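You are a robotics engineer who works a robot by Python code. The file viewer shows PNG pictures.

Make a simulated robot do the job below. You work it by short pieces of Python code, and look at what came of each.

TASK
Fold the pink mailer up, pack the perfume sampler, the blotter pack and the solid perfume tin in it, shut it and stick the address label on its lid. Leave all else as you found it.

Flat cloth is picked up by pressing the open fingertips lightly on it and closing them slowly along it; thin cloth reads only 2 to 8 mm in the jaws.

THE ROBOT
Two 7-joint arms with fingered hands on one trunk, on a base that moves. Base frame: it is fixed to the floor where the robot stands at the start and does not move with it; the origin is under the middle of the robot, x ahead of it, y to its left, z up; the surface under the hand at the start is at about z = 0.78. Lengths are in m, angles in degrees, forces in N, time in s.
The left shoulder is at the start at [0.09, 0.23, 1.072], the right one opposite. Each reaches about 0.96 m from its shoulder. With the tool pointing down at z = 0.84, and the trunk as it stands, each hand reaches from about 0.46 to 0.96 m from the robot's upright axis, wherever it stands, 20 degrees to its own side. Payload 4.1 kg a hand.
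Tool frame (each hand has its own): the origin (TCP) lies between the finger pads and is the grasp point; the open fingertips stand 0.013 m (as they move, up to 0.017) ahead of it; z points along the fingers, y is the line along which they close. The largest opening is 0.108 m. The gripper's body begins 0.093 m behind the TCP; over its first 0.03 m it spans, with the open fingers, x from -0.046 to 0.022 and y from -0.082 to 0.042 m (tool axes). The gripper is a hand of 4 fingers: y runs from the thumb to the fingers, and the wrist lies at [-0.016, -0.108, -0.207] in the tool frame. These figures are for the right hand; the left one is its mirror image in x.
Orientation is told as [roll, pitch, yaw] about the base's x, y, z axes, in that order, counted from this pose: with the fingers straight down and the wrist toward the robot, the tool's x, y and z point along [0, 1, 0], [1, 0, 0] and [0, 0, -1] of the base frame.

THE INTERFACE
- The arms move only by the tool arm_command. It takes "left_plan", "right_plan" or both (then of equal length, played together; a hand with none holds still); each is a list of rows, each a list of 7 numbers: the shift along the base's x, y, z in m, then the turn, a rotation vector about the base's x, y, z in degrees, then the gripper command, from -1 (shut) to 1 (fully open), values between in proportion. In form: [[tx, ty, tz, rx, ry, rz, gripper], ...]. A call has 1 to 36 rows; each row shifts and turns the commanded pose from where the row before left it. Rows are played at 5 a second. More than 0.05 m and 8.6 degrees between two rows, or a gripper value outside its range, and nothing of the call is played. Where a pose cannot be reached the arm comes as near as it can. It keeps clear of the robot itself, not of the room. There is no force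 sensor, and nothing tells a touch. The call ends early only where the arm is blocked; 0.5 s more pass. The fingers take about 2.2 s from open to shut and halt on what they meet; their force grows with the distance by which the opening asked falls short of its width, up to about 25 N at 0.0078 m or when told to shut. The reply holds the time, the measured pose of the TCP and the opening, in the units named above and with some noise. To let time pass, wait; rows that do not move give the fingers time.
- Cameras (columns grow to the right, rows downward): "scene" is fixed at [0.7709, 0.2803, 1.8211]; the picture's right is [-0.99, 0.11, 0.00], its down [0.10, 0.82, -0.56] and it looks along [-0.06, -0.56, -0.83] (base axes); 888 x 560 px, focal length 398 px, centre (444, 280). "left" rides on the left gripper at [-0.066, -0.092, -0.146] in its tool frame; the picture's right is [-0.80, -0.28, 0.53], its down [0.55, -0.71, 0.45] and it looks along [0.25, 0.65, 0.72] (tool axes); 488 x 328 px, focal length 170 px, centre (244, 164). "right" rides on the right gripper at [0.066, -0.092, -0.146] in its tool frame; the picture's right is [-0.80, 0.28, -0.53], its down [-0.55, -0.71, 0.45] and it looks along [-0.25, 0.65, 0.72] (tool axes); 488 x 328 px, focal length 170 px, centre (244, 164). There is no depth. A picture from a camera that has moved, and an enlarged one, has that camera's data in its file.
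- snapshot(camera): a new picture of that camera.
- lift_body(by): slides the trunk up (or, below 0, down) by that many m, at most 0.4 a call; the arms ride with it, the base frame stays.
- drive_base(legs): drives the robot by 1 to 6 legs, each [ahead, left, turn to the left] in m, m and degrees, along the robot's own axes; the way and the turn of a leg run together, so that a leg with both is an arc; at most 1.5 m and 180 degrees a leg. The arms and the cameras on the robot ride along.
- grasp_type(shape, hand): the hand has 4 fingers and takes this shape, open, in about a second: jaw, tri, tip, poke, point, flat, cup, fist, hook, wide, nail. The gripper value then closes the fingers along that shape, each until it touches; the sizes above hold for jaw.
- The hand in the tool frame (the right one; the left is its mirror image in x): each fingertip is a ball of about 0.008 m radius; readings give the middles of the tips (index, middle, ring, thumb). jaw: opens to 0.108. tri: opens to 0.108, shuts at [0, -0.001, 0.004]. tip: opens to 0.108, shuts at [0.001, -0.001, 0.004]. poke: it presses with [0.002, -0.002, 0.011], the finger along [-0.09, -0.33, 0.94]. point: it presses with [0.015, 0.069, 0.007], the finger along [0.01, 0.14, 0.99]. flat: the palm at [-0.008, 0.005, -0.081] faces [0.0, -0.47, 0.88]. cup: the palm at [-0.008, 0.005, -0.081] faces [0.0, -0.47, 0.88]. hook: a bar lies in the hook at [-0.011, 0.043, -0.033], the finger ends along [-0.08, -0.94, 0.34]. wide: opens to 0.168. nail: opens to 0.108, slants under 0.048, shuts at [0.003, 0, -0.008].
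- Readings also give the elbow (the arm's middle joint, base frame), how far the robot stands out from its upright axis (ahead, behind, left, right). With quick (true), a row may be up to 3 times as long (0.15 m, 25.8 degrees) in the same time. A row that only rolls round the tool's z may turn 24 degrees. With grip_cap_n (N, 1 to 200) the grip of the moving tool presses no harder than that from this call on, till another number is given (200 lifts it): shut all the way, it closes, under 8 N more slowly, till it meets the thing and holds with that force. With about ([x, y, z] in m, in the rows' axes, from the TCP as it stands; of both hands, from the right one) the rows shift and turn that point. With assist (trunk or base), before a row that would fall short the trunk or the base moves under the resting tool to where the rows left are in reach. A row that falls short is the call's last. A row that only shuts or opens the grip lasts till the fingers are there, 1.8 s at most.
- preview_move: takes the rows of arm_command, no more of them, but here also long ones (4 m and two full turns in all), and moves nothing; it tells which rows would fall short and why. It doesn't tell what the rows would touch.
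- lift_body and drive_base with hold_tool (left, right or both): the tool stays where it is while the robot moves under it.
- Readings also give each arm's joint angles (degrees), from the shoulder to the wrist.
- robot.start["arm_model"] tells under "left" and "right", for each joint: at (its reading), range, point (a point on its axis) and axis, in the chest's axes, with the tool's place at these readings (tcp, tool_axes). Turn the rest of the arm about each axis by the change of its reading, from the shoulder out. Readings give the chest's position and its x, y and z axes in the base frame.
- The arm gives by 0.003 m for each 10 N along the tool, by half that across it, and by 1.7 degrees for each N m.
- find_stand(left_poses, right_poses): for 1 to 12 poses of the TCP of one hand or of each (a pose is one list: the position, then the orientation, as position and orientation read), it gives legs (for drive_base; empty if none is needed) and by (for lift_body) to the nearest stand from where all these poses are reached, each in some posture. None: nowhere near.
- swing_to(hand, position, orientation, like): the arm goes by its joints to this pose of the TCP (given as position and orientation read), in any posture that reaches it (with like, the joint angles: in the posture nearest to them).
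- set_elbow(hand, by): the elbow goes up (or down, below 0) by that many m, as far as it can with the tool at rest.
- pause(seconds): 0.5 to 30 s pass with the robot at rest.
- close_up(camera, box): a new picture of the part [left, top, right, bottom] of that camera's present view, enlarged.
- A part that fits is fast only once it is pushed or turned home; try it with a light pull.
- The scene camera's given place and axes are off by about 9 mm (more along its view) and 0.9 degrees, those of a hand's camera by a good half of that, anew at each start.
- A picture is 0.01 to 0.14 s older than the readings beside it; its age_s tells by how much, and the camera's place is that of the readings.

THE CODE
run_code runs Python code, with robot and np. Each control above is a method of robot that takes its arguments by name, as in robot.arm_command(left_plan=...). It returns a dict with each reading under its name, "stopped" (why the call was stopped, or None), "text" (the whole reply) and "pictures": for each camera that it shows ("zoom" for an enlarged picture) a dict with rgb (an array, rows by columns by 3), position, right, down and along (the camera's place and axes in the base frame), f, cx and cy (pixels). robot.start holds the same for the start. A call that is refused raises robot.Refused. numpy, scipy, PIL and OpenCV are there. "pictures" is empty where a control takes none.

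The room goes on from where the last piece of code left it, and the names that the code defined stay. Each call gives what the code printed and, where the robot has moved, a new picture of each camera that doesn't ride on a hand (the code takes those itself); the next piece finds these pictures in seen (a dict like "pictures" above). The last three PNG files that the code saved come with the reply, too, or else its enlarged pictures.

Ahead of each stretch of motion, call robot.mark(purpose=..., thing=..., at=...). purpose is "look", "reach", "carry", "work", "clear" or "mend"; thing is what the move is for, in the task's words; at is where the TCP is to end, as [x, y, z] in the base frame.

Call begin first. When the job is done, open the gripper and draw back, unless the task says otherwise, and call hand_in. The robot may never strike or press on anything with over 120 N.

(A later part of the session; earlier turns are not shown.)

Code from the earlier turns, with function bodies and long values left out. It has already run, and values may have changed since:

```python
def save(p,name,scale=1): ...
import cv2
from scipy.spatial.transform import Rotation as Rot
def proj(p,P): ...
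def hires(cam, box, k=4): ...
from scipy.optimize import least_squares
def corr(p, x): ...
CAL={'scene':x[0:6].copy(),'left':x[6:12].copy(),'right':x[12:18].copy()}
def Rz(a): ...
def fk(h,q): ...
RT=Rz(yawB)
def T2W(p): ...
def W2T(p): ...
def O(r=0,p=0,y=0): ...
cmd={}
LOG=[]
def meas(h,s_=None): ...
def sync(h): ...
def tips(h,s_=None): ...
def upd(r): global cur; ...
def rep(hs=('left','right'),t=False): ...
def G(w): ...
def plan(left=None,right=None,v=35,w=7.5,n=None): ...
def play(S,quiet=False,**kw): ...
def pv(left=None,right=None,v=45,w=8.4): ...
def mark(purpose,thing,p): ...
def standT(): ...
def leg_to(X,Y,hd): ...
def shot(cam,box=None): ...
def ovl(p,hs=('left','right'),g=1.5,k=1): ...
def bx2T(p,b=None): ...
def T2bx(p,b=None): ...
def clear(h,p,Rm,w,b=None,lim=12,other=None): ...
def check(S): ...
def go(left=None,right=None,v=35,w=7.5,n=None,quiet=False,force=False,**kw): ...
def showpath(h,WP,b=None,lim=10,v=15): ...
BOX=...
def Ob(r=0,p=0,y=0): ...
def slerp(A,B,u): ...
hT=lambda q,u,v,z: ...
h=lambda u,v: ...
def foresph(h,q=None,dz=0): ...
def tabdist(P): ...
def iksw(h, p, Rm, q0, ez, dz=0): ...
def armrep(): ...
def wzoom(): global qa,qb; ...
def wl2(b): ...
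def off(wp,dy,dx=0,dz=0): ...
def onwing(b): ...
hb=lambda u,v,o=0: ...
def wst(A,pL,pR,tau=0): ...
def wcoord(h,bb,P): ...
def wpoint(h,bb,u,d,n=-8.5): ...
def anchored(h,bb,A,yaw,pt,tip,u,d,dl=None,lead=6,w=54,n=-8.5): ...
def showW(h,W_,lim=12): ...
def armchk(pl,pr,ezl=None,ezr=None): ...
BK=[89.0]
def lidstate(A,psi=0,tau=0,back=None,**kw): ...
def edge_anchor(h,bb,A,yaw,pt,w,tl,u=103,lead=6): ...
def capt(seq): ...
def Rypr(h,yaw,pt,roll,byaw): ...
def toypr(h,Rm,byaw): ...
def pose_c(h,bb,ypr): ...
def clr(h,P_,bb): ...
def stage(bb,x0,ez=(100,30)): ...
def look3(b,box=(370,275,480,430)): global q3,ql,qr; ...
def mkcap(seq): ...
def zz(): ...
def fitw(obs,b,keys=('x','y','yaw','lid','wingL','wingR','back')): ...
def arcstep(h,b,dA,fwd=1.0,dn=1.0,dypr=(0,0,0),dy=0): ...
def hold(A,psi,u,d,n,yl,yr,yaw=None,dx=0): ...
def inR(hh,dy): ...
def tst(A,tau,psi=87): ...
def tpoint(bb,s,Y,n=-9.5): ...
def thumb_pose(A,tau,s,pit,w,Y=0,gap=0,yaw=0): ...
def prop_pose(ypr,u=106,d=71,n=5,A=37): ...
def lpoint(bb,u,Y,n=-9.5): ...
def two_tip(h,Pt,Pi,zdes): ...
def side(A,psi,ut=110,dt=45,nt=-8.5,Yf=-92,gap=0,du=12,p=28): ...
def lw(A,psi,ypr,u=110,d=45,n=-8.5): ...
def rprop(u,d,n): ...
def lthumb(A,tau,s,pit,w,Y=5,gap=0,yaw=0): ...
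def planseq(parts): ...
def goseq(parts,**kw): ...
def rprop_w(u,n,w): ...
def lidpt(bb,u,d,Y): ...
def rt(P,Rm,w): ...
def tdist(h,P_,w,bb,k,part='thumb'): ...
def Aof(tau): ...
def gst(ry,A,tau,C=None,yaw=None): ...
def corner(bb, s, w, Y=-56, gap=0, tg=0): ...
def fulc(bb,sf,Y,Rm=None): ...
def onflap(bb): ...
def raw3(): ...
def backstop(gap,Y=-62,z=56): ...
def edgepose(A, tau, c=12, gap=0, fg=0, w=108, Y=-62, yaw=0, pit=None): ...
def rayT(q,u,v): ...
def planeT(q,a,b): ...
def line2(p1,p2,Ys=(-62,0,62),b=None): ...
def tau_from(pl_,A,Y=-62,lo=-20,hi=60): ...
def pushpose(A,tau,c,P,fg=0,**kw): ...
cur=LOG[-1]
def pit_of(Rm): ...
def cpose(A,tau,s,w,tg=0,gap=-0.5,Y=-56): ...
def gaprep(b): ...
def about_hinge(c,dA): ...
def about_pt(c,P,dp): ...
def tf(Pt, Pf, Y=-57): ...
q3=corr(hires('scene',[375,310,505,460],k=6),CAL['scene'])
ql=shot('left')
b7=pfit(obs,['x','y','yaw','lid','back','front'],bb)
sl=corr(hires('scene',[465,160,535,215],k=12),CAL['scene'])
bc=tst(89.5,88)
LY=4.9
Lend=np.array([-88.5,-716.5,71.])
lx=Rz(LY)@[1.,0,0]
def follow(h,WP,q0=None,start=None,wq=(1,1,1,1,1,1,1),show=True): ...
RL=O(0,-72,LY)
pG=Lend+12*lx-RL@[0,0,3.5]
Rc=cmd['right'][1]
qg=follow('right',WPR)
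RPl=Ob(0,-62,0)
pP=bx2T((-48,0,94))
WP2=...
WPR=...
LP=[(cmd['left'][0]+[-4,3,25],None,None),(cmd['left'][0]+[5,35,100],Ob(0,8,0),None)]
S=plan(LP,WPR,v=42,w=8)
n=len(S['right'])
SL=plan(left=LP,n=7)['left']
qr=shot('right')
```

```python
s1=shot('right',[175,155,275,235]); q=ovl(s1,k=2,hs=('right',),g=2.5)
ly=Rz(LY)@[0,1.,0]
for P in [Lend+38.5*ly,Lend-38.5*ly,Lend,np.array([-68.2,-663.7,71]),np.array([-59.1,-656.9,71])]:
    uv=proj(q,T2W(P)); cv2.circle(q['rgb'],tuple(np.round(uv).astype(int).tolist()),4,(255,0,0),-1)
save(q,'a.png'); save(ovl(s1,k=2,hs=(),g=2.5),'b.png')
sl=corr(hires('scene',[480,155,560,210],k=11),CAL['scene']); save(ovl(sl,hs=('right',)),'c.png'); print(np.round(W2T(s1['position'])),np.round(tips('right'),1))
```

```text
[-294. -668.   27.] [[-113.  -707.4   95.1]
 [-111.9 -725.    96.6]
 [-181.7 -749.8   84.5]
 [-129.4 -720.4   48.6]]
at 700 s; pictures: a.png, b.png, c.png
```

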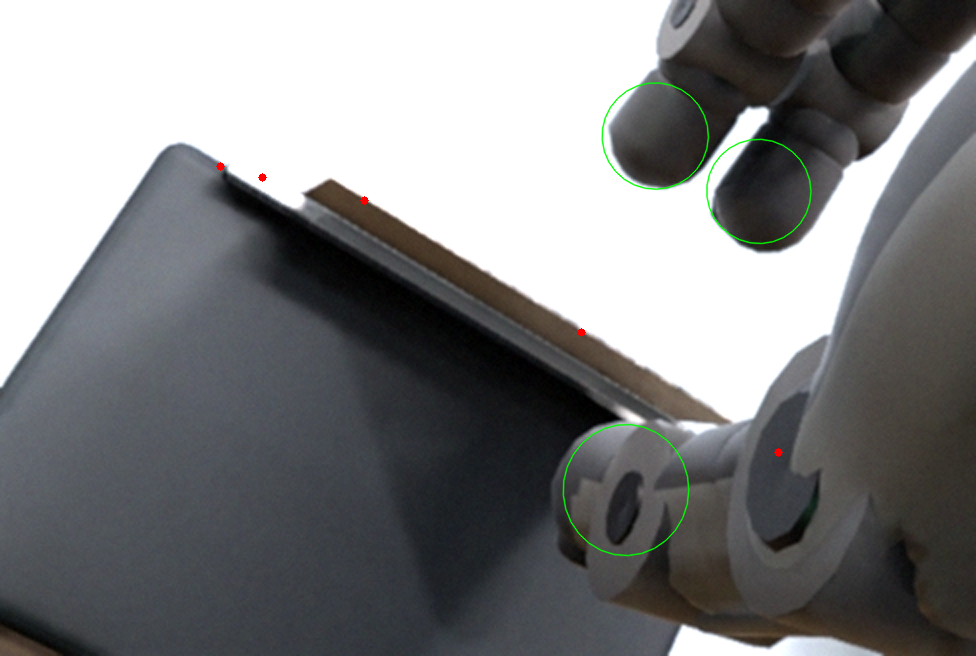

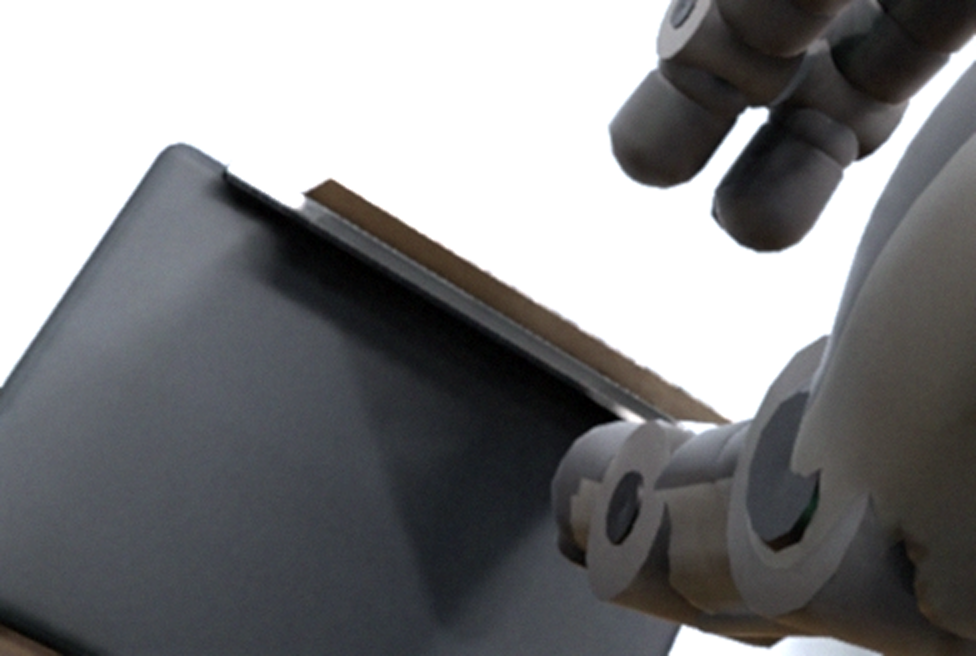

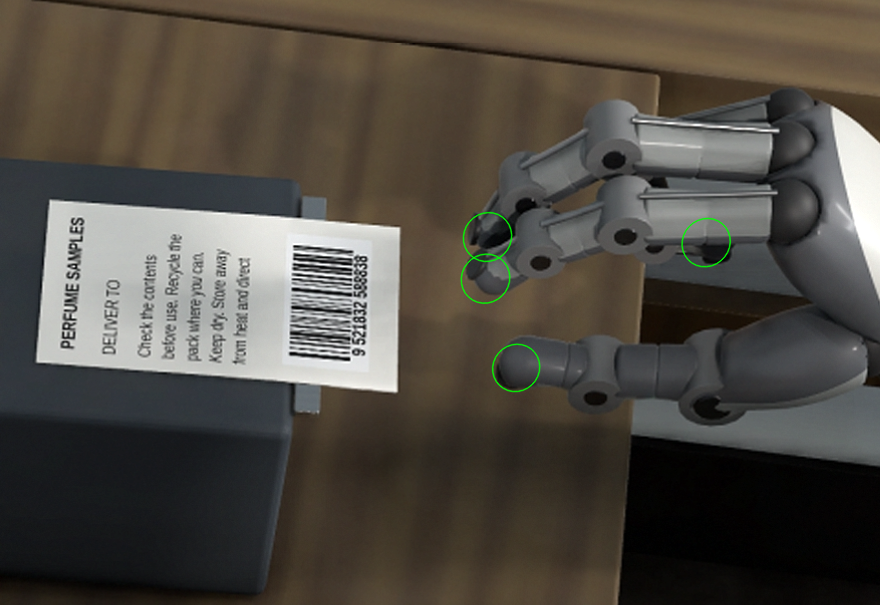

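```python
def tri2(*rs):
    A_=np.zeros((3,3)); b_=np.zeros(3)
    for o,d in rs:
        d=d/np.linalg.norm(d); M=np.eye(3)-np.outer(d,d); A_+=M; b_+=M@o
    P=np.linalg.solve(A_,b_); return P,[round(float(np.linalg.norm(np.cross(P-o,d/np.linalg.norm(d)))),1) for o,d in rs]
for nm_,a,b_ in [('label near left',(330,180),(398,393)),('bar left',(228,167),(319,414)),('body near left top',(178,146),(288,425))]:
    P,e=tri2(rayT(s1,*h(*a)),rayT(sl,*b_)); print(nm_,np.round(P,1),e)
for z in (71,73,75): print(z,[np.round(hT(sl,*uv,z),1).tolist() for uv in [(398,393),(400,227),(36,363),(49,200)]])
# check of both cameras on the fingertips
for nm_,a,b_,i in [('index',(657,137),(487,278),0),('thumb',(600,478),(520,368),3)]:
    P,e=tri2(rayT(s1,*h(*a)),rayT(sl,*b_)); print(nm_,np.round(P,1),e,np.round(tips('right')[i],1))
```

```text
label near left [ -91.5 -673.5   72.3] [1.6, 1.6]
bar left [ -68.1 -659.8   71.3] [2.0, 2.0]
body near left top [ -59.  -651.3   72.2] [2.5, 2.5]
71 [[-91.8, -677.2, 71.0], [-85.3, -754.4, 71.0], [22.4, -668.9, 71.0], [28.9, -745.6, 71.0]]
73 [[-91.8, -675.0, 73.0], [-85.2, -752.1, 73.0], [22.3, -666.7, 73.0], [28.7, -743.2, 73.0]]
75 [[-91.7, -672.8, 75.0], [-85.1, -749.7, 75.0], [22.1, -664.6, 75.0], [28.5, -740.9, 75.0]]
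index [-113.4 -707.7   95. ] [0.1, 0.1] [-113.  -707.4   95.1]
thumb [-130.1 -717.8   49.3] [1.5, 1.5] [-129.4 -720.4   48.6]
at 700 s; pictures: none, as the robot has not moved
```

```python
Lend=np.array([-88.4,-712.7,73.]); pG=Lend+12*lx-RL@[0,0,3.5]; pGc=pG-np.array([-1.5,1.5,1.5])
mark('reach','address label',pG)
goseq([dict(right=[(pGc,RL,G(22))],n=4),dict(right=[(pGc,RL,G(0))],n=1)],grip_cap_n=12)
rep(['right'],t=True)
s1=shot('right',[175,150,295,240]); save(ovl(s1,k=2,hs=(),g=2.2),'a.png')
sl=corr(hires('scene',[470,155,550,210],k=11),CAL['scene']); save(ovl(sl,hs=()),'b.png')
```

```text
right t=702.2 pos [ -81.7 -713.3   72.7] err [-3.4  0.2  0.1] [-0.1  0.5 -0.1] w 0.0001 q [-6, 31, 44, 59, -36, 65, 67]
right t=702.2 pos [ -81.7 -713.3   72.7] err [-3.4  0.2  0.1] [-0.1  0.5 -0.1] w 0.0001 q [-6, 31, 44, 59, -36, 65, 67]
   tips [[-76.3, -703.1, 77.9], [-75.2, -721.4, 78.0], [-139.1, -745.6, 84.4], [-80.7, -712.4, 64.3]] tool [[9.7, 6.9, 4.3], [-8.6, 6.9, 3.8], [-27.4, -7.9, -60.5], [0.8, -7.6, 3.7]]
at 702 s; pictures: scene, a.png, b.png
```

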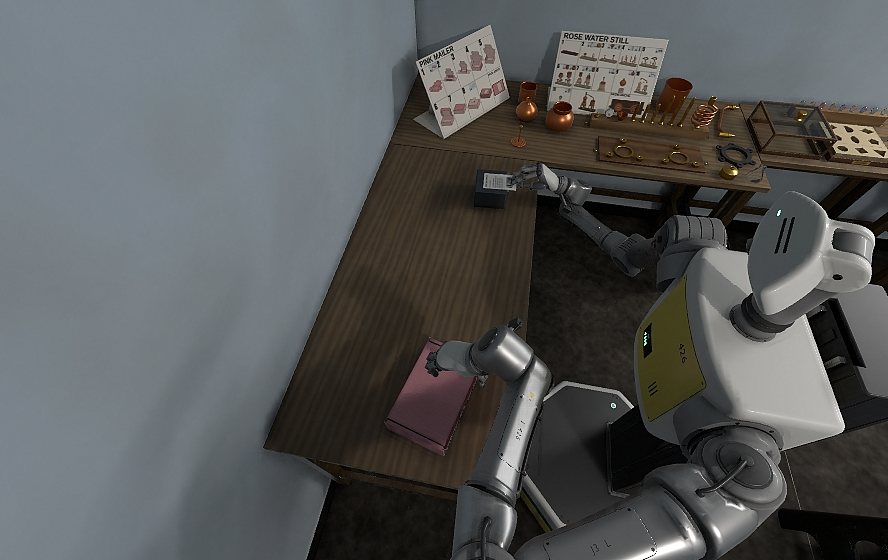

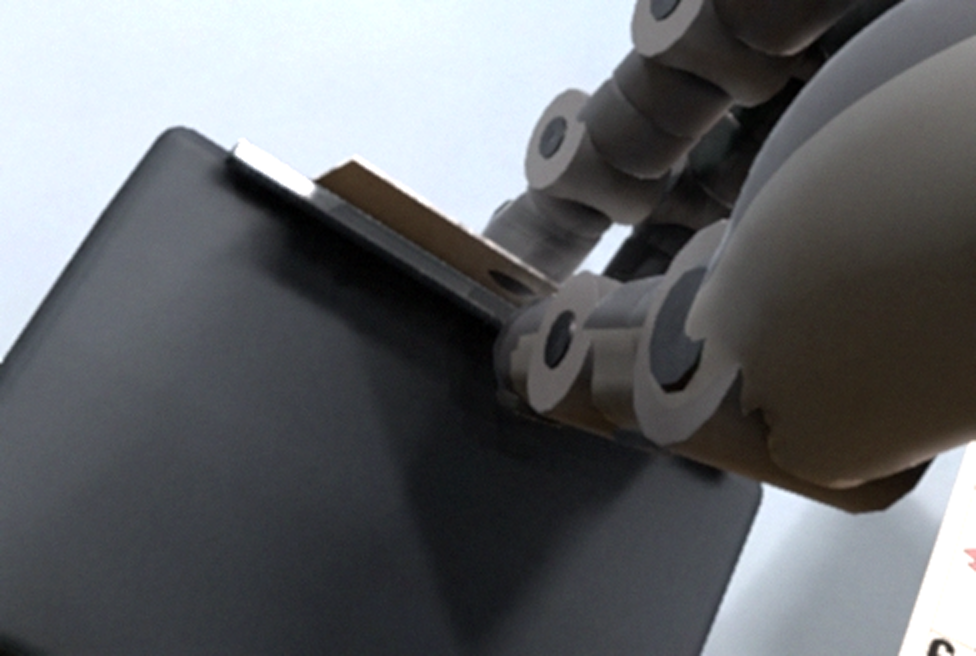

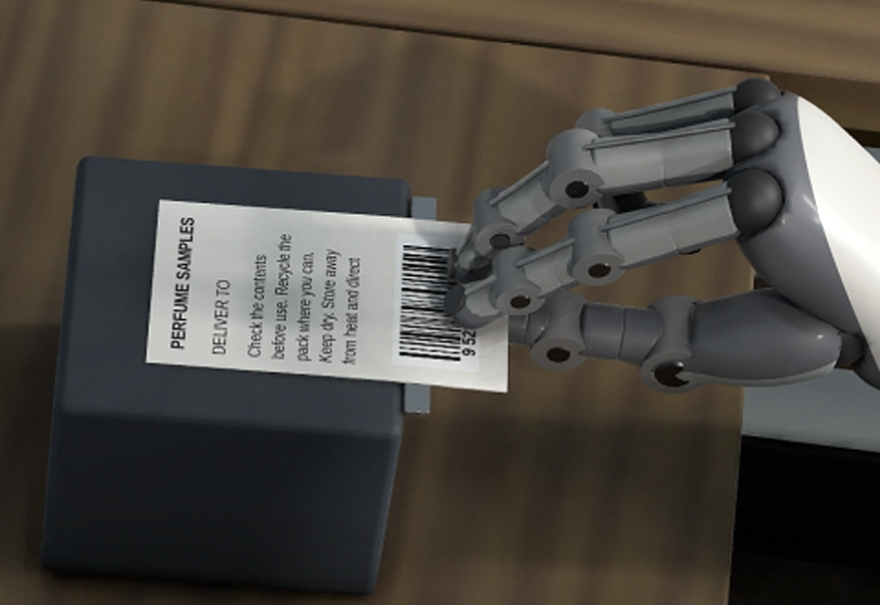

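```python
p1=pGc+2*lx+[0,0,28]
mark('carry','address label',p1)
go(right=[(p1,RL,None)],n=5)
s1=shot('right',[150,150,295,260]); save(ovl(s1,k=2,hs=(),g=2.2),'a.png')
sl=corr(hires('scene',[470,150,550,210],k=11),CAL['scene']); save(ovl(sl,hs=()),'b.png'); rep(['right'],t=True)
```

```text
right t=704.4 pos [ -78.  -713.2  102.3] err [-1.8  0.   1.7] [-0.1  0.6 -0.2] w 0.0001 q [-7, 31, 45, 64, -38, 62, 71]
right t=704.4 pos [ -78.  -713.2  102.3] err [-1.8  0.   1.7] [-0.1  0.6 -0.2] w 0.0001 q [-7, 31, 45, 64, -38, 62, 71]
   tips [[-73.5, -703.2, 106.0], [-71.5, -723.2, 105.4], [-145.1, -745.2, 120.2], [-77.6, -712.1, 95.6]] tool [[9.6, 5.2, 3.9], [-10.5, 4.8, 4.4], [-26.3, -5.2, -71.5], [1.1, -6.2, 2.6]]
at 704 s; pictures: scene, a.png, b.png
```

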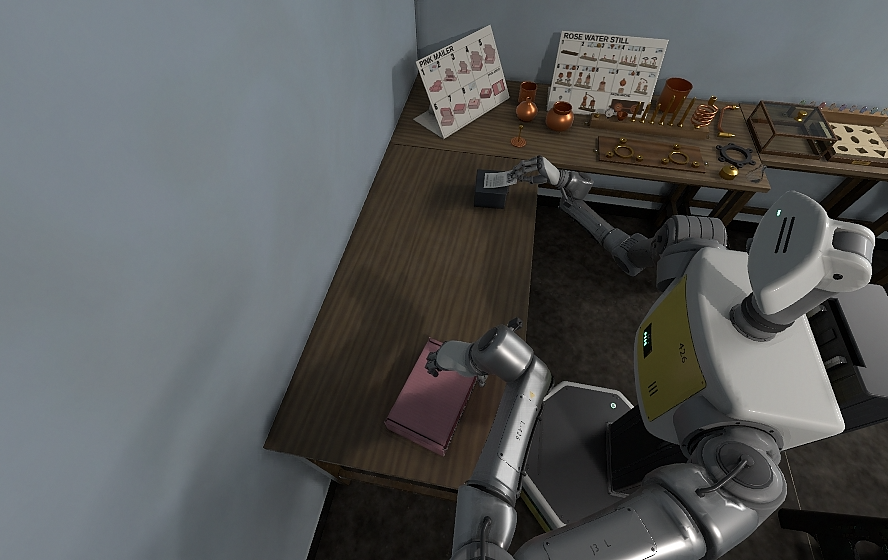

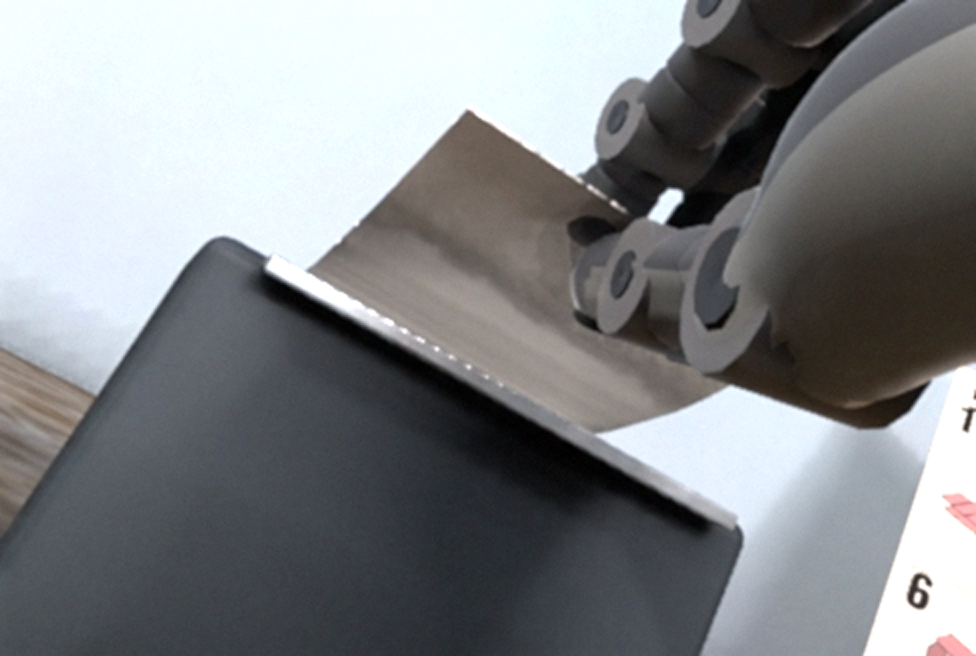

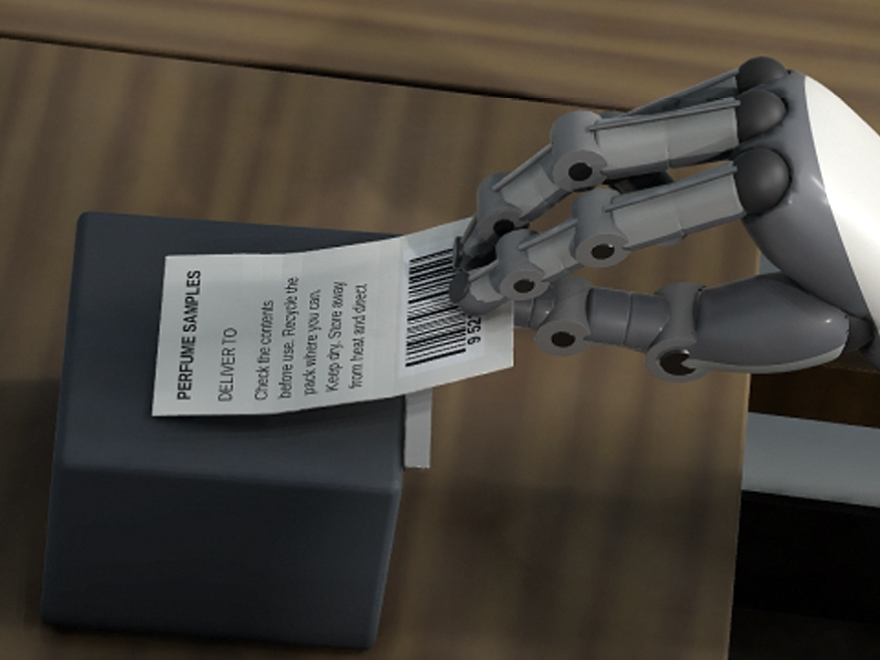

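```python
p2=pGc-5*lx+[0,0,110]
mark('carry','address label',p2)
go(right=[(p1+[0,0,35]+3*lx,RL,None),(p2,RL,None)],v=11)
s1=shot('right',[120,130,330,300]); save(ovl(s1,k=2,hs=(),g=1.6),'a.png')
sl=corr(hires('scene',[465,135,555,210],k=10),CAL['scene']); save(ovl(sl,hs=()),'b.png'); rep(['right'],t=True)
```

```text
right t=706.5 pos [ -83.9 -713.6  184.9] err [-0.7  0.3  2.3] [0.1 0.3 0.1] w 0.0001 q [-11, 34, 46, 75, -38, 55, 81]
right t=706.5 pos [ -83.9 -713.6  184.9] err [-0.7  0.3  2.3] [0.1 0.3 0.1] w 0.0001 q [-11, 34, 46, 75, -38, 55, 81]
   tips [[-79.1, -704.0, 189.3], [-77.3, -723.6, 188.0], [-150.9, -745.9, 202.3], [-82.9, -711.9, 178.3]] tool [[9.1, 5.9, 4.0], [-10.5, 4.8, 4.4], [-26.3, -5.2, -71.5], [1.6, -5.9, 3.2]]
at 707 s; pictures: scene, a.png, b.png
```

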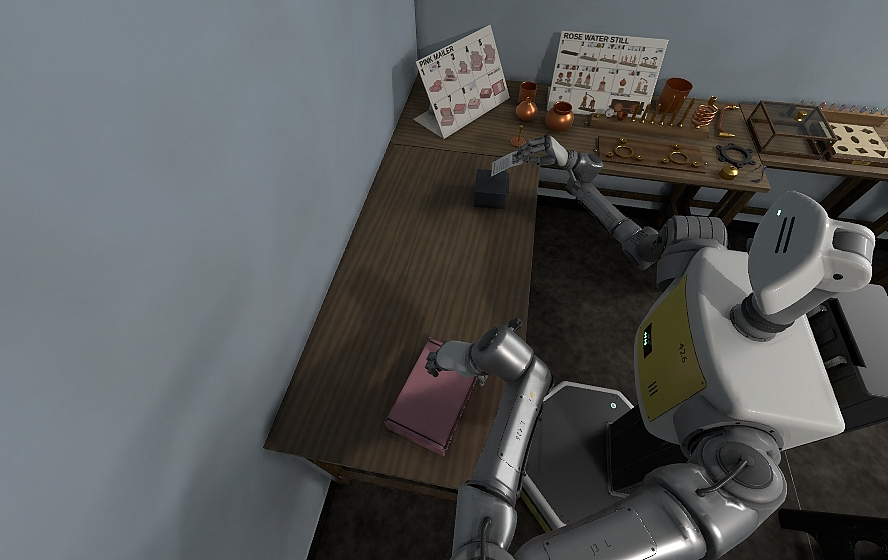

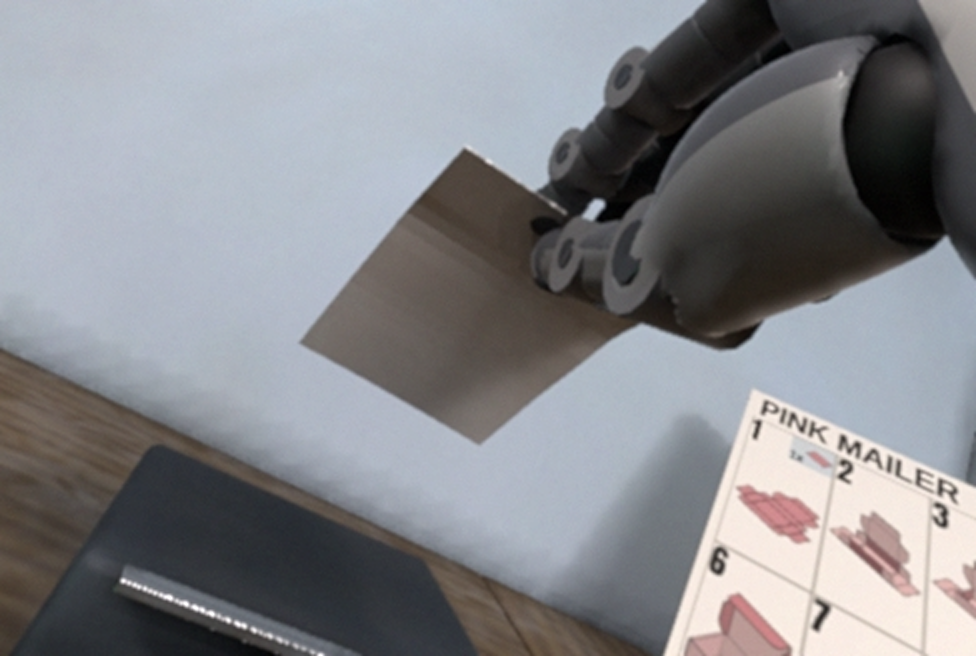

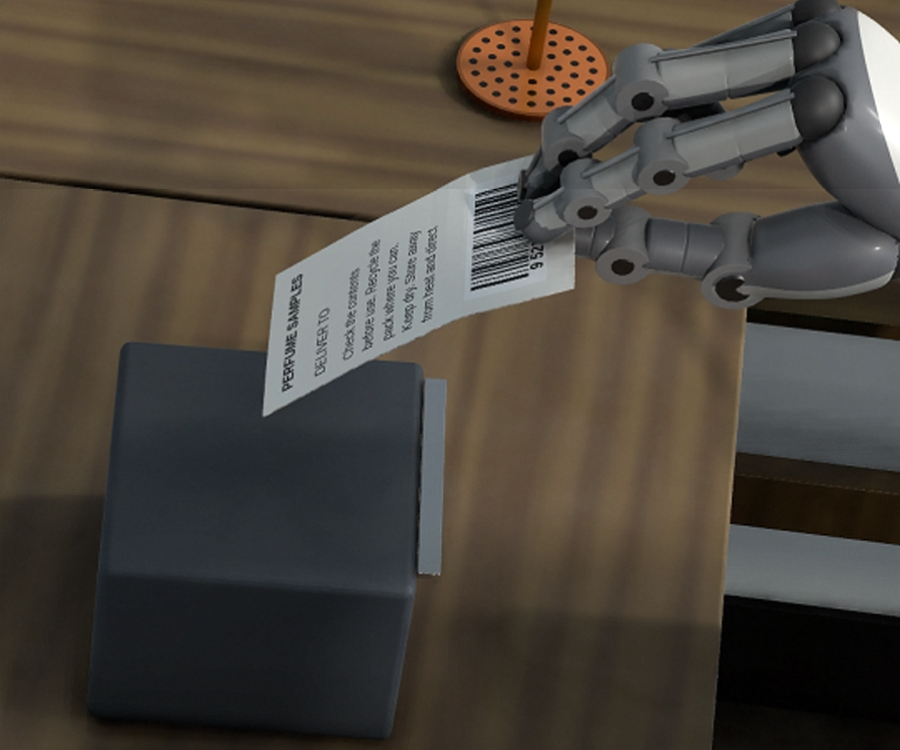

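```python
p_,R_=meas('right'); LT={}
for nm_,a,b_ in [('nl',(467,147),(574,288)),('bl',(407,211),(467,316)),('fl',(300,341),(262,417)),('fr',(479,444),(277,275))]:
    P,e=tri2(rayT(s1,*h(*a)),rayT(sl,*b_)); LT[nm_]=(P-p_)@R_; print(nm_,np.round(P,1),e,'tool',np.round(LT[nm_],1),'rel',np.round((P-p_)@Rz(LY),1))
print(np.linalg.norm(LT['nl']-LT['bl']),np.linalg.norm(LT['bl']-LT['fl']),np.linalg.norm(LT['fl']-LT['fr']))
print(standT(), cur['trunk travel left (down, up)'])
```

```text
nl [ -94.2 -674.4  188.2] [1.8, 1.8] tool [40.   0.9 -7.5] rel [-6.9 40.   3.3]
bl [ -62.  -671.6  173.1] [2.5, 2.5] tool [39.9 -3.3 28. ] rel [ 25.5  40.  -11.8]
fl [-4.000e-01 -6.652e+02  1.267e+02] [1.7, 1.7] tool [ 40.7 -27.9 101.2] rel [ 87.3  41.  -58.2]
fr [   4.2 -740.4  123.8] [2.5, 2.5] tool [-34.6 -31.1 100.3] rel [ 85.5 -34.2 -61.1]
35.69218178688114 77.28517241273659 75.37678039092806
(np.float64(-523.988210683481), np.float64(-1.3414132827523022), np.float64(0.22247160469280658)) [-0.682, 0.258]
at 707 s; pictures: none, as the robot has not moved
```

```python
for pit in (-58,-62,-66):
    for z in (90,92,94):
        print(pit,z,clear('right',bx2T((-47,-2,z)),Ob(0,pit,0),0,bc,lim=12))
RPl=Ob(0,-62,0); pP=bx2T((-47,-2,92))
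for sh in [(-36,250),(-36,320),(-60,380)]:
    d=np.array([*sh,0.]); print('shift',sh)
    q=follow('right',[(pP+[25,0,85]-d,RPl),(pP-d,RPl)])
    RW=Ob(0,15,-15)
    q=follow('left',[(bx2T((48,20,81))-d,RW),(bx2T((-50,20,81))-d,RW)])
```

```text
-58 90 thumb/front 10, thumb/lid 1, thumb/tuck 4
-58 92 thumb/front 11, thumb/lid 3, thumb/tuck 6
-58 94 thumb/lid 5, thumb/tuck 8
-62 90 thumb/front 8, thumb/lid 1, thumb/tuck 2
-62 92 thumb/front 10, thumb/lid 3, thumb/tuck 4
-62 94 thumb/front 11, thumb/lid 5, thumb/tuck 6
-66 90 thumb/front 6, thumb/lid -0, thumb/tuck -0
-66 92 thumb/front 7, thumb/lid 2, thumb/tuck 2
-66 94 thumb/front 9, thumb/lid 4, thumb/tuck 4
shift (-36, 250)
[  53. -175.  177.] q [-1, 7, -29, 119, -72, -46, 64] elbow [-430. -271.   10.] table 54
[  28. -175.   92.] q [-7, 12, -31, 110, -88, -45, 88] elbow [-477. -305.   15.] table -22
[ 126. -176.   81.] q [86, 10, -86, 74, 69, -63, 58] elbow [-59. 168. 368.] table 244
[  30. -153.   81.] q [84, 18, -88, 99, 60, -69, 76] elbow [-53. 221. 369.] table 240
shift (-36, 320)
[  53. -245.  177.] q [-2, 16, -23, 122, -64, -44, 67] elbow [-440. -335.   21.] table 53
[  28. -245.   92.] q [-10, 18, -24, 112, -84, -40, 92] elbow [-494. -350.   26.] table -22
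[ 126. -246.   81.] q [89, -2, -85, 57, 72, -63, 53] elbow [-83.  86. 362.] table 245
[  30. -223.   81.] q [87, 8, -87, 87, 63, -69, 74] elbow [-62. 150. 365.] table 241
shift (-60, 380)
[  77. -305.  177.] q [-1, 24, -18, 119, -58, -41, 72] elbow [-430. -386.   38.] table 50
[  52. -305.   92.] q [-9, 23, -17, 110, -81, -34, 96] elbow [-485. -379.   36.] table -24
[ 150. -306.   81.] q [94, -21, -91, 21, 89, -56, 36] elbow [-154.  -24.  357.] table 248
[  54. -283.   81.] q [97, -3, -96, 69, 78, -58, 70] elbow [-87.  68. 409.] table 241
at 707 s; pictures: none, as the robot has not moved
```

```python
for sh in [(-10,250),(-36,250),(-36,320),(-70,320)]:
    d=np.array([*sh,0.]); print('shift',sh)
    q=follow('right',[(pP+[25,0,85]-d,RPl),(pP-d,RPl)],show=False)
    for ez in (20,50,90,140,190):
        q=iksw('right',pP-d,RPl,q,ez); F_=foresph('right',q)+d
        Cx=np.array(cur['chest axes']).T; el=W2T(Cx@fk('right',q)[2][3]+np.array(cur['chest position']))
        print('  ',ez,np.round(q).astype(int).tolist(),'table %.0f'%(tabdist(F_)-42),'elbow rel',np.round(el))
```

```text
shift (-10, 250)
   20 [-9, 16, -35, 113, -88, -49, 89] table 7 elbow rel [-490. -327.   20.]
   50 [3, 30, -51, 114, -78, -70, 92] table 8 elbow rel [-412. -409.   50.]
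   90 [15, 38, -67, 115, -71, -86, 96] table 10 elbow rel [-339. -449.   90.]
   140 [29, 43, -84, 116, -63, -101, 103] table 13 elbow rel [-263. -463.  140.]
   190 [43, 44, -102, 117, -54, -114, 112] table 17 elbow rel [-198. -453.  190.]
shift (-36, 250)
   20 [-4, 17, -35, 110, -85, -51, 88] table 7 elbow rel [-459. -333.   20.]
   50 [6, 29, -50, 111, -76, -69, 92] table 8 elbow rel [-393. -404.   50.]
   90 [17, 37, -64, 112, -69, -83, 97] table 10 elbow rel [-328. -443.   90.]
   140 [30, 42, -81, 113, -62, -98, 104] table 13 elbow rel [-259. -460.  140.]
   190 [43, 44, -98, 114, -53, -110, 112] table 17 elbow rel [-199. -454.  190.]
shift (-36, 320)
   20 [-12, 13, -20, 112, -87, -34, 91] table 8 elbow rel [-506. -319.   20.]
   50 [-4, 29, -35, 113, -79, -53, 95] table 9 elbow rel [-457. -414.   50.]
   90 [5, 41, -49, 114, -73, -69, 100] table 11 elbow rel [-402. -472.   90.]
   140 [17, 49, -66, 115, -66, -83, 106] table 14 elbow rel [-336. -506.  140.]
   190 [31, 54, -84, 116, -60, -96, 113] table 18 elbow rel [-273. -516.  190.]
shift (-70, 320)
   20 [-6, 16, -21, 108, -83, -37, 91] table 8 elbow rel [-466. -333.   20.]
   50 [0, 29, -34, 109, -76, -53, 95] table 9 elbow rel [-425. -412.   50.]
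   90 [8, 40, -48, 110, -70, -67, 100] table 11 elbow rel [-376. -465.   90.]
   140 [19, 48, -64, 111, -64, -80, 107] table 14 elbow rel [-319. -499.  140.]
   190 [32, 53, -81, 112, -57, -92, 114] table 18 elbow rel [-263. -510.  190.]
at 707 s; pictures: none, as the robot has not moved
```

```python
RT0=Ob(0,-68,0); d=np.array([-30,260,0.]); pH=bx2T((-26,-2,175))
WP=[(pH-d,RT0,None)]
showpath('right',WP,bc,lim=25,v=25); follow('right',WP)
mark('carry','address label',pH)
go(right=WP,v=25); armrep()
x_,y_,h_=standT(); leg=leg_to(x_+d[0],y_+d[1],h_); print(leg)
qr=shot('right'); save(ovl(qr,k=2,hs=()),'a.png')
```

```text
[  42. -190.  175.] q [-9, -4, -16, 117, -90, -24, 76] elbow [-483. -204.   11.] table 36
right t=712.2 pos [  38.3 -190.1  178. ] err [-4.1 -0.3  3. ] [0.2 0.3 0.3] w 0.0001 q [-4, 12, -28, 119, -82, -43, 77]
elbows [-110.  428.  436.] [-453. -306.   18.] table 322 42 each other 251
[-0.02899023226931292, 0.2601145256093386, 0.0]
at 712 s; pictures: scene, a.png
```

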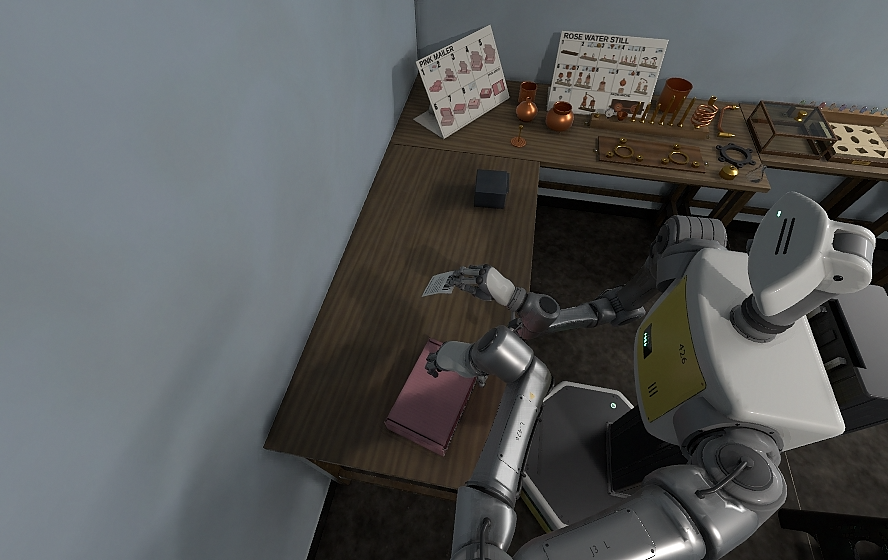

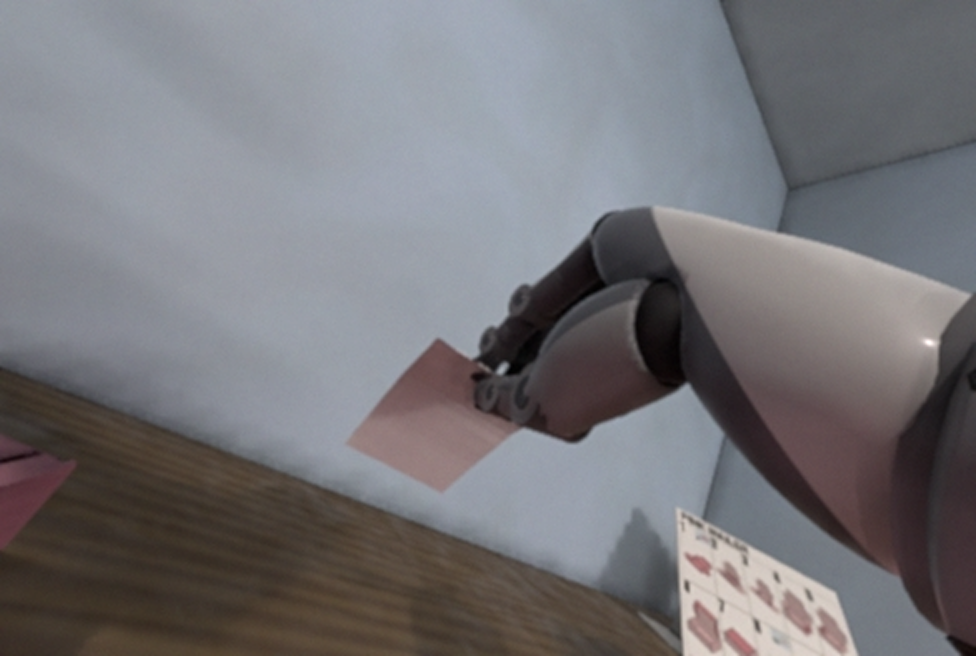

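```python
mark('carry','address label',pH)
r=upd(robot.drive_base(legs=[leg])); sync('left'); sync('right'); print(standT()); rep(); armrep()
look3(bc,(375,310,505,460)); raw3()
s1=shot('right',[120,130,330,300]); save(ovl(s1,k=2,hs=(),g=1.6),'b.png')
```

```text
(np.float64(-555.5389517708245), np.float64(255.48493025863638), np.float64(-0.07752839530719413))
left t=714.6 pos [-48.7 310.6 180.5] err [0. 0. 0.] [0. 0. 0.] w 0.0908 q [84, 52, -84, 139, 55, -80, 95]
right t=714.6 pos [  7.8  66.8 177. ] err [0. 0. 0.] [0. 0. 0.] w 0.0001 q [-4, 12, -28, 119, -82, -43, 77]
elbows [-133.  686.  440.] [-484.  -47.   15.] table 338 46 each other 250
at 715 s; pictures: scene, a.png, c.png, b.png
```

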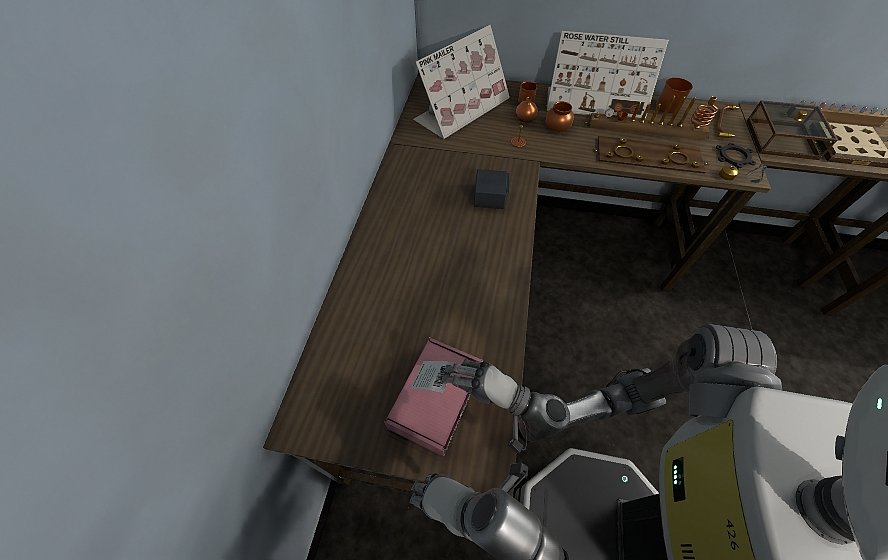

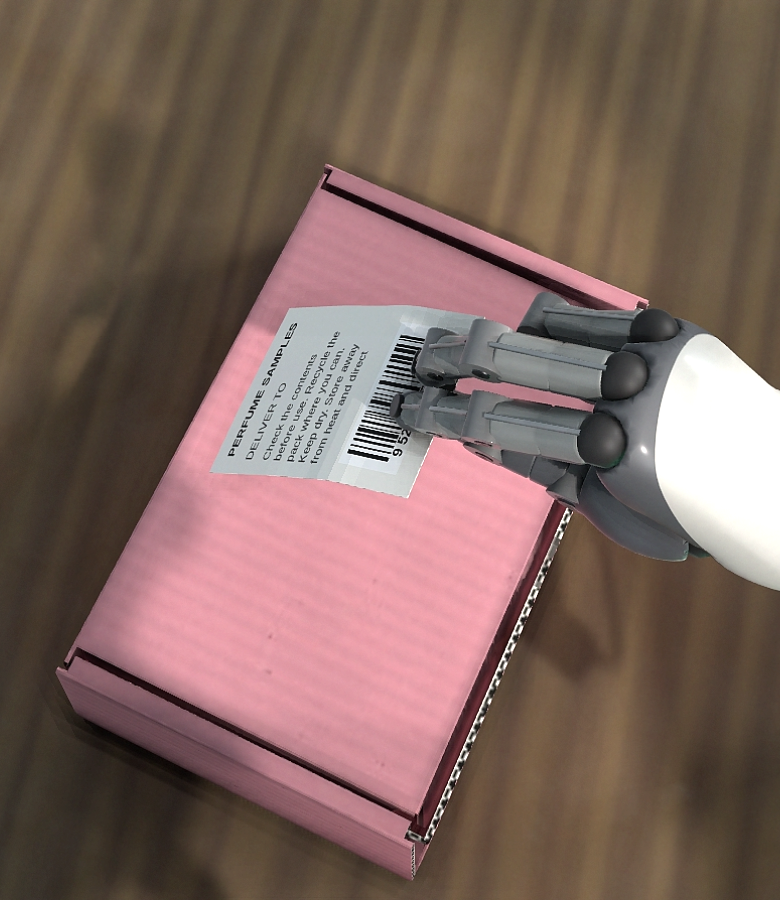

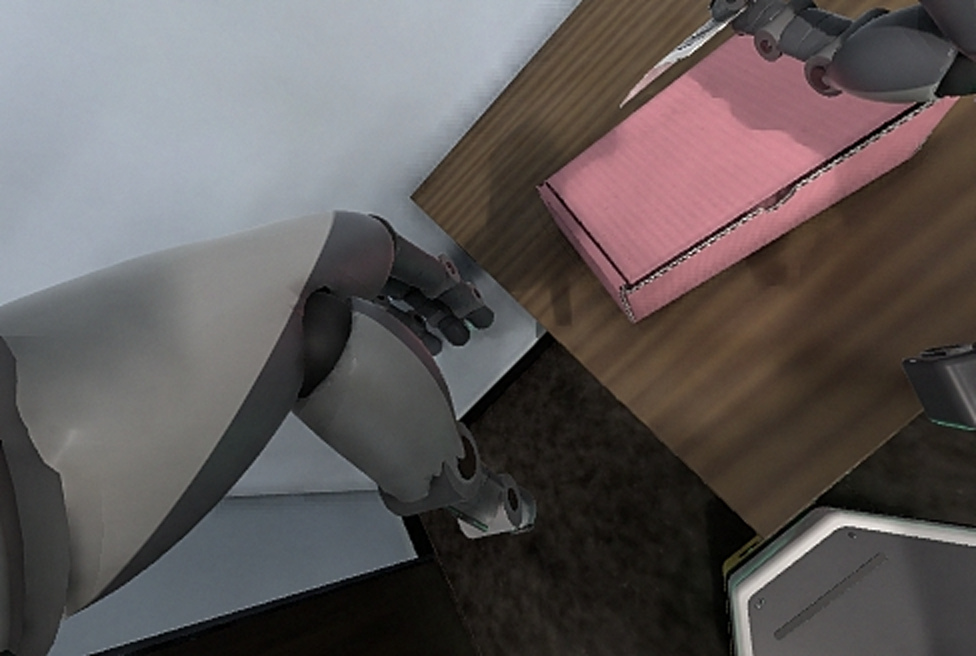

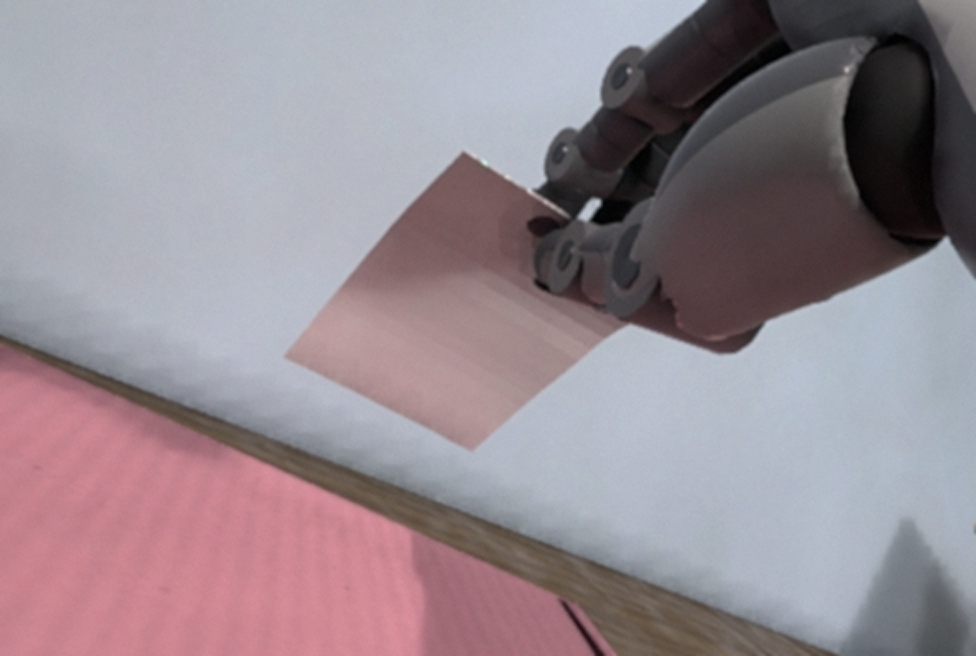

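```python
p_,R_=meas('right'); LB={}
for nm_,rs in [('fl',[rayT(q3,211,472),rayT(s1,*h(285,356)),rayT(ql,*h(620,106))]),('fl2',[rayT(q3,211,472),rayT(s1,*h(285,356))]),('fr',[rayT(q3,290,307),rayT(s1,*h(472,451))]),('nl',[rayT(q3,408,498),rayT(s1,*h(463,151))])]:
    P,e=tri2(*rs); LB[nm_]=P; print(nm_,'box',np.round(T2bx(P),1),e,'tool',np.round((P-p_)@R_,1))
for nm_,rs in [('lid bl',[rayT(q3,75,647),rayT(ql,*h(547,182))]),('lid fl',[rayT(q3,421,812),rayT(ql,*h(636,281))])]:
    P,e=tri2(*rs); print(nm_,np.round(T2bx(P),1),e)
for uv in [(75,647),(318,188),(421,812),(648,302),(329,165),(56,670),(414,843)]: print(uv,np.round(T2bx(hT(q3,*uv,71.5)),1))
print('tcp',np.round(T2bx(p_),1),np.round(T2bx(tips('right')),1))
save(ovl(q3,g=1.5),'a.png')
```

```text
fl box [ 50.7  35.8 109.9] [0.5, 1.6, 1.3] tool [ 41.9 -31.6 100. ]
fl2 box [ 50.6  36.2 109.3] [1.0, 1.0] tool [ 42.3 -32.2 100.2]
fr box [ 53.6 -40.  108.3] [1.0, 1.0] tool [-33.9 -31.9 103. ]
nl box [-35.5  33.9 181.2] [0.7, 0.7] tool [40.3  1.7 -6.8]
lid bl [ 75.5 111.1  71.4] [0.4, 0.4]
lid fl [-75.6 108.4  69.9] [0.7, 0.7]
(75, 647) [ 75.5 110.8  71.5]
(318, 188) [  75.5 -109.6   71.5]
(421, 812) [-75.8 109.3  71.5]
(648, 302) [ -78.  -120.8   71.5]
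(329, 165) [  76.  -121.8   71.5]
(56, 670) [ 77.9 121.7  71.5]
(414, 843) [-78.  120.6  71.5]
tcp [-29.7  -6.5 177. ] [[-23.5   3.9 179.5]
 [-24.4 -15.2 180.2]
 [-97.8 -33.  199.3]
 [-29.3  -5.6 169. ]]
at 715 s; pictures: a.png
```

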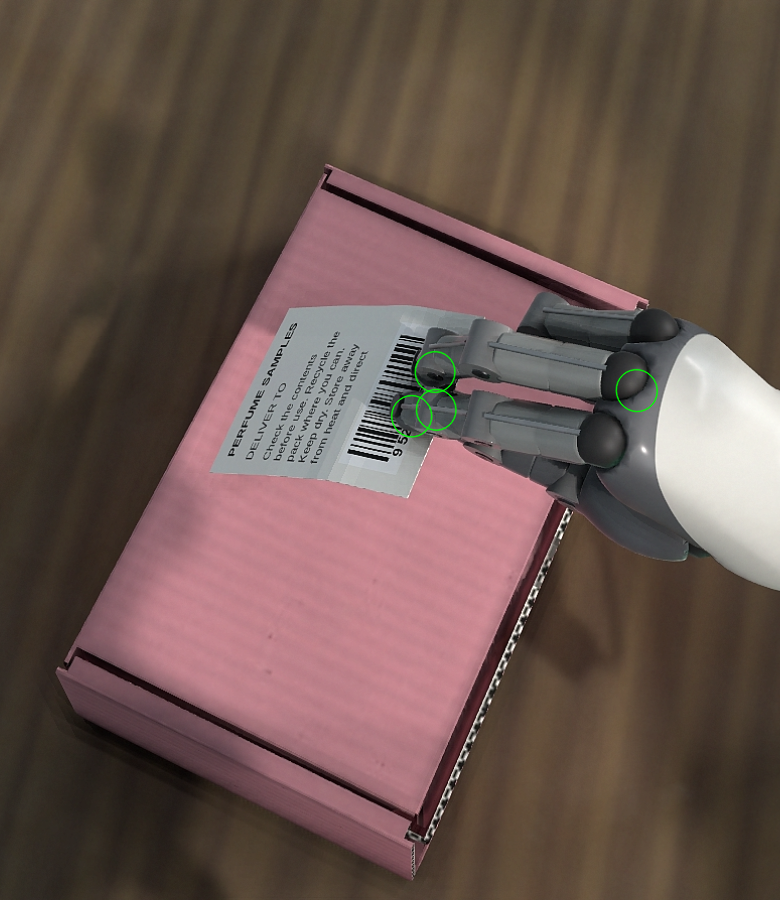

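```python
F0=(LB['fl']+LB['fr'])/2; Ft=bx2T((57.3,0.2,71.5)); Q=Rz(-1.7)
c0=cmd['right']; TD=(Ft+Q@(c0[0]-F0),Q@c0[1],None); print(np.round(T2bx(TD[0]),1))
mark('carry','address label',TD[0])
go(right=[off(TD,0,0,5)],n=4); armrep()
look3(bc,(375,310,505,460)); raw3()
s1=shot('right',[120,130,330,300]); save(ovl(s1,k=2,hs=(),g=1.6),'b.png'); s2=shot('left',[255,0,415,120]); save(ovl(s2,k=2,hs=(),g=1.2),'c.png')
```

```text
[-24.7  -1.7 139.4]
right t=715.9 pos [ 14.6  69.7 146.3] err [ 0.8 -0.5  1.9] [-0.2 -0.2  0.1] w 0.0001 q [-4, 12, -29, 113, -89, -44, 86]
elbows [-134.  684.  436.] [-485.  -47.   16.] table 338 11 each other 264
at 716 s; pictures: scene, a.png, b.png, c.png
```

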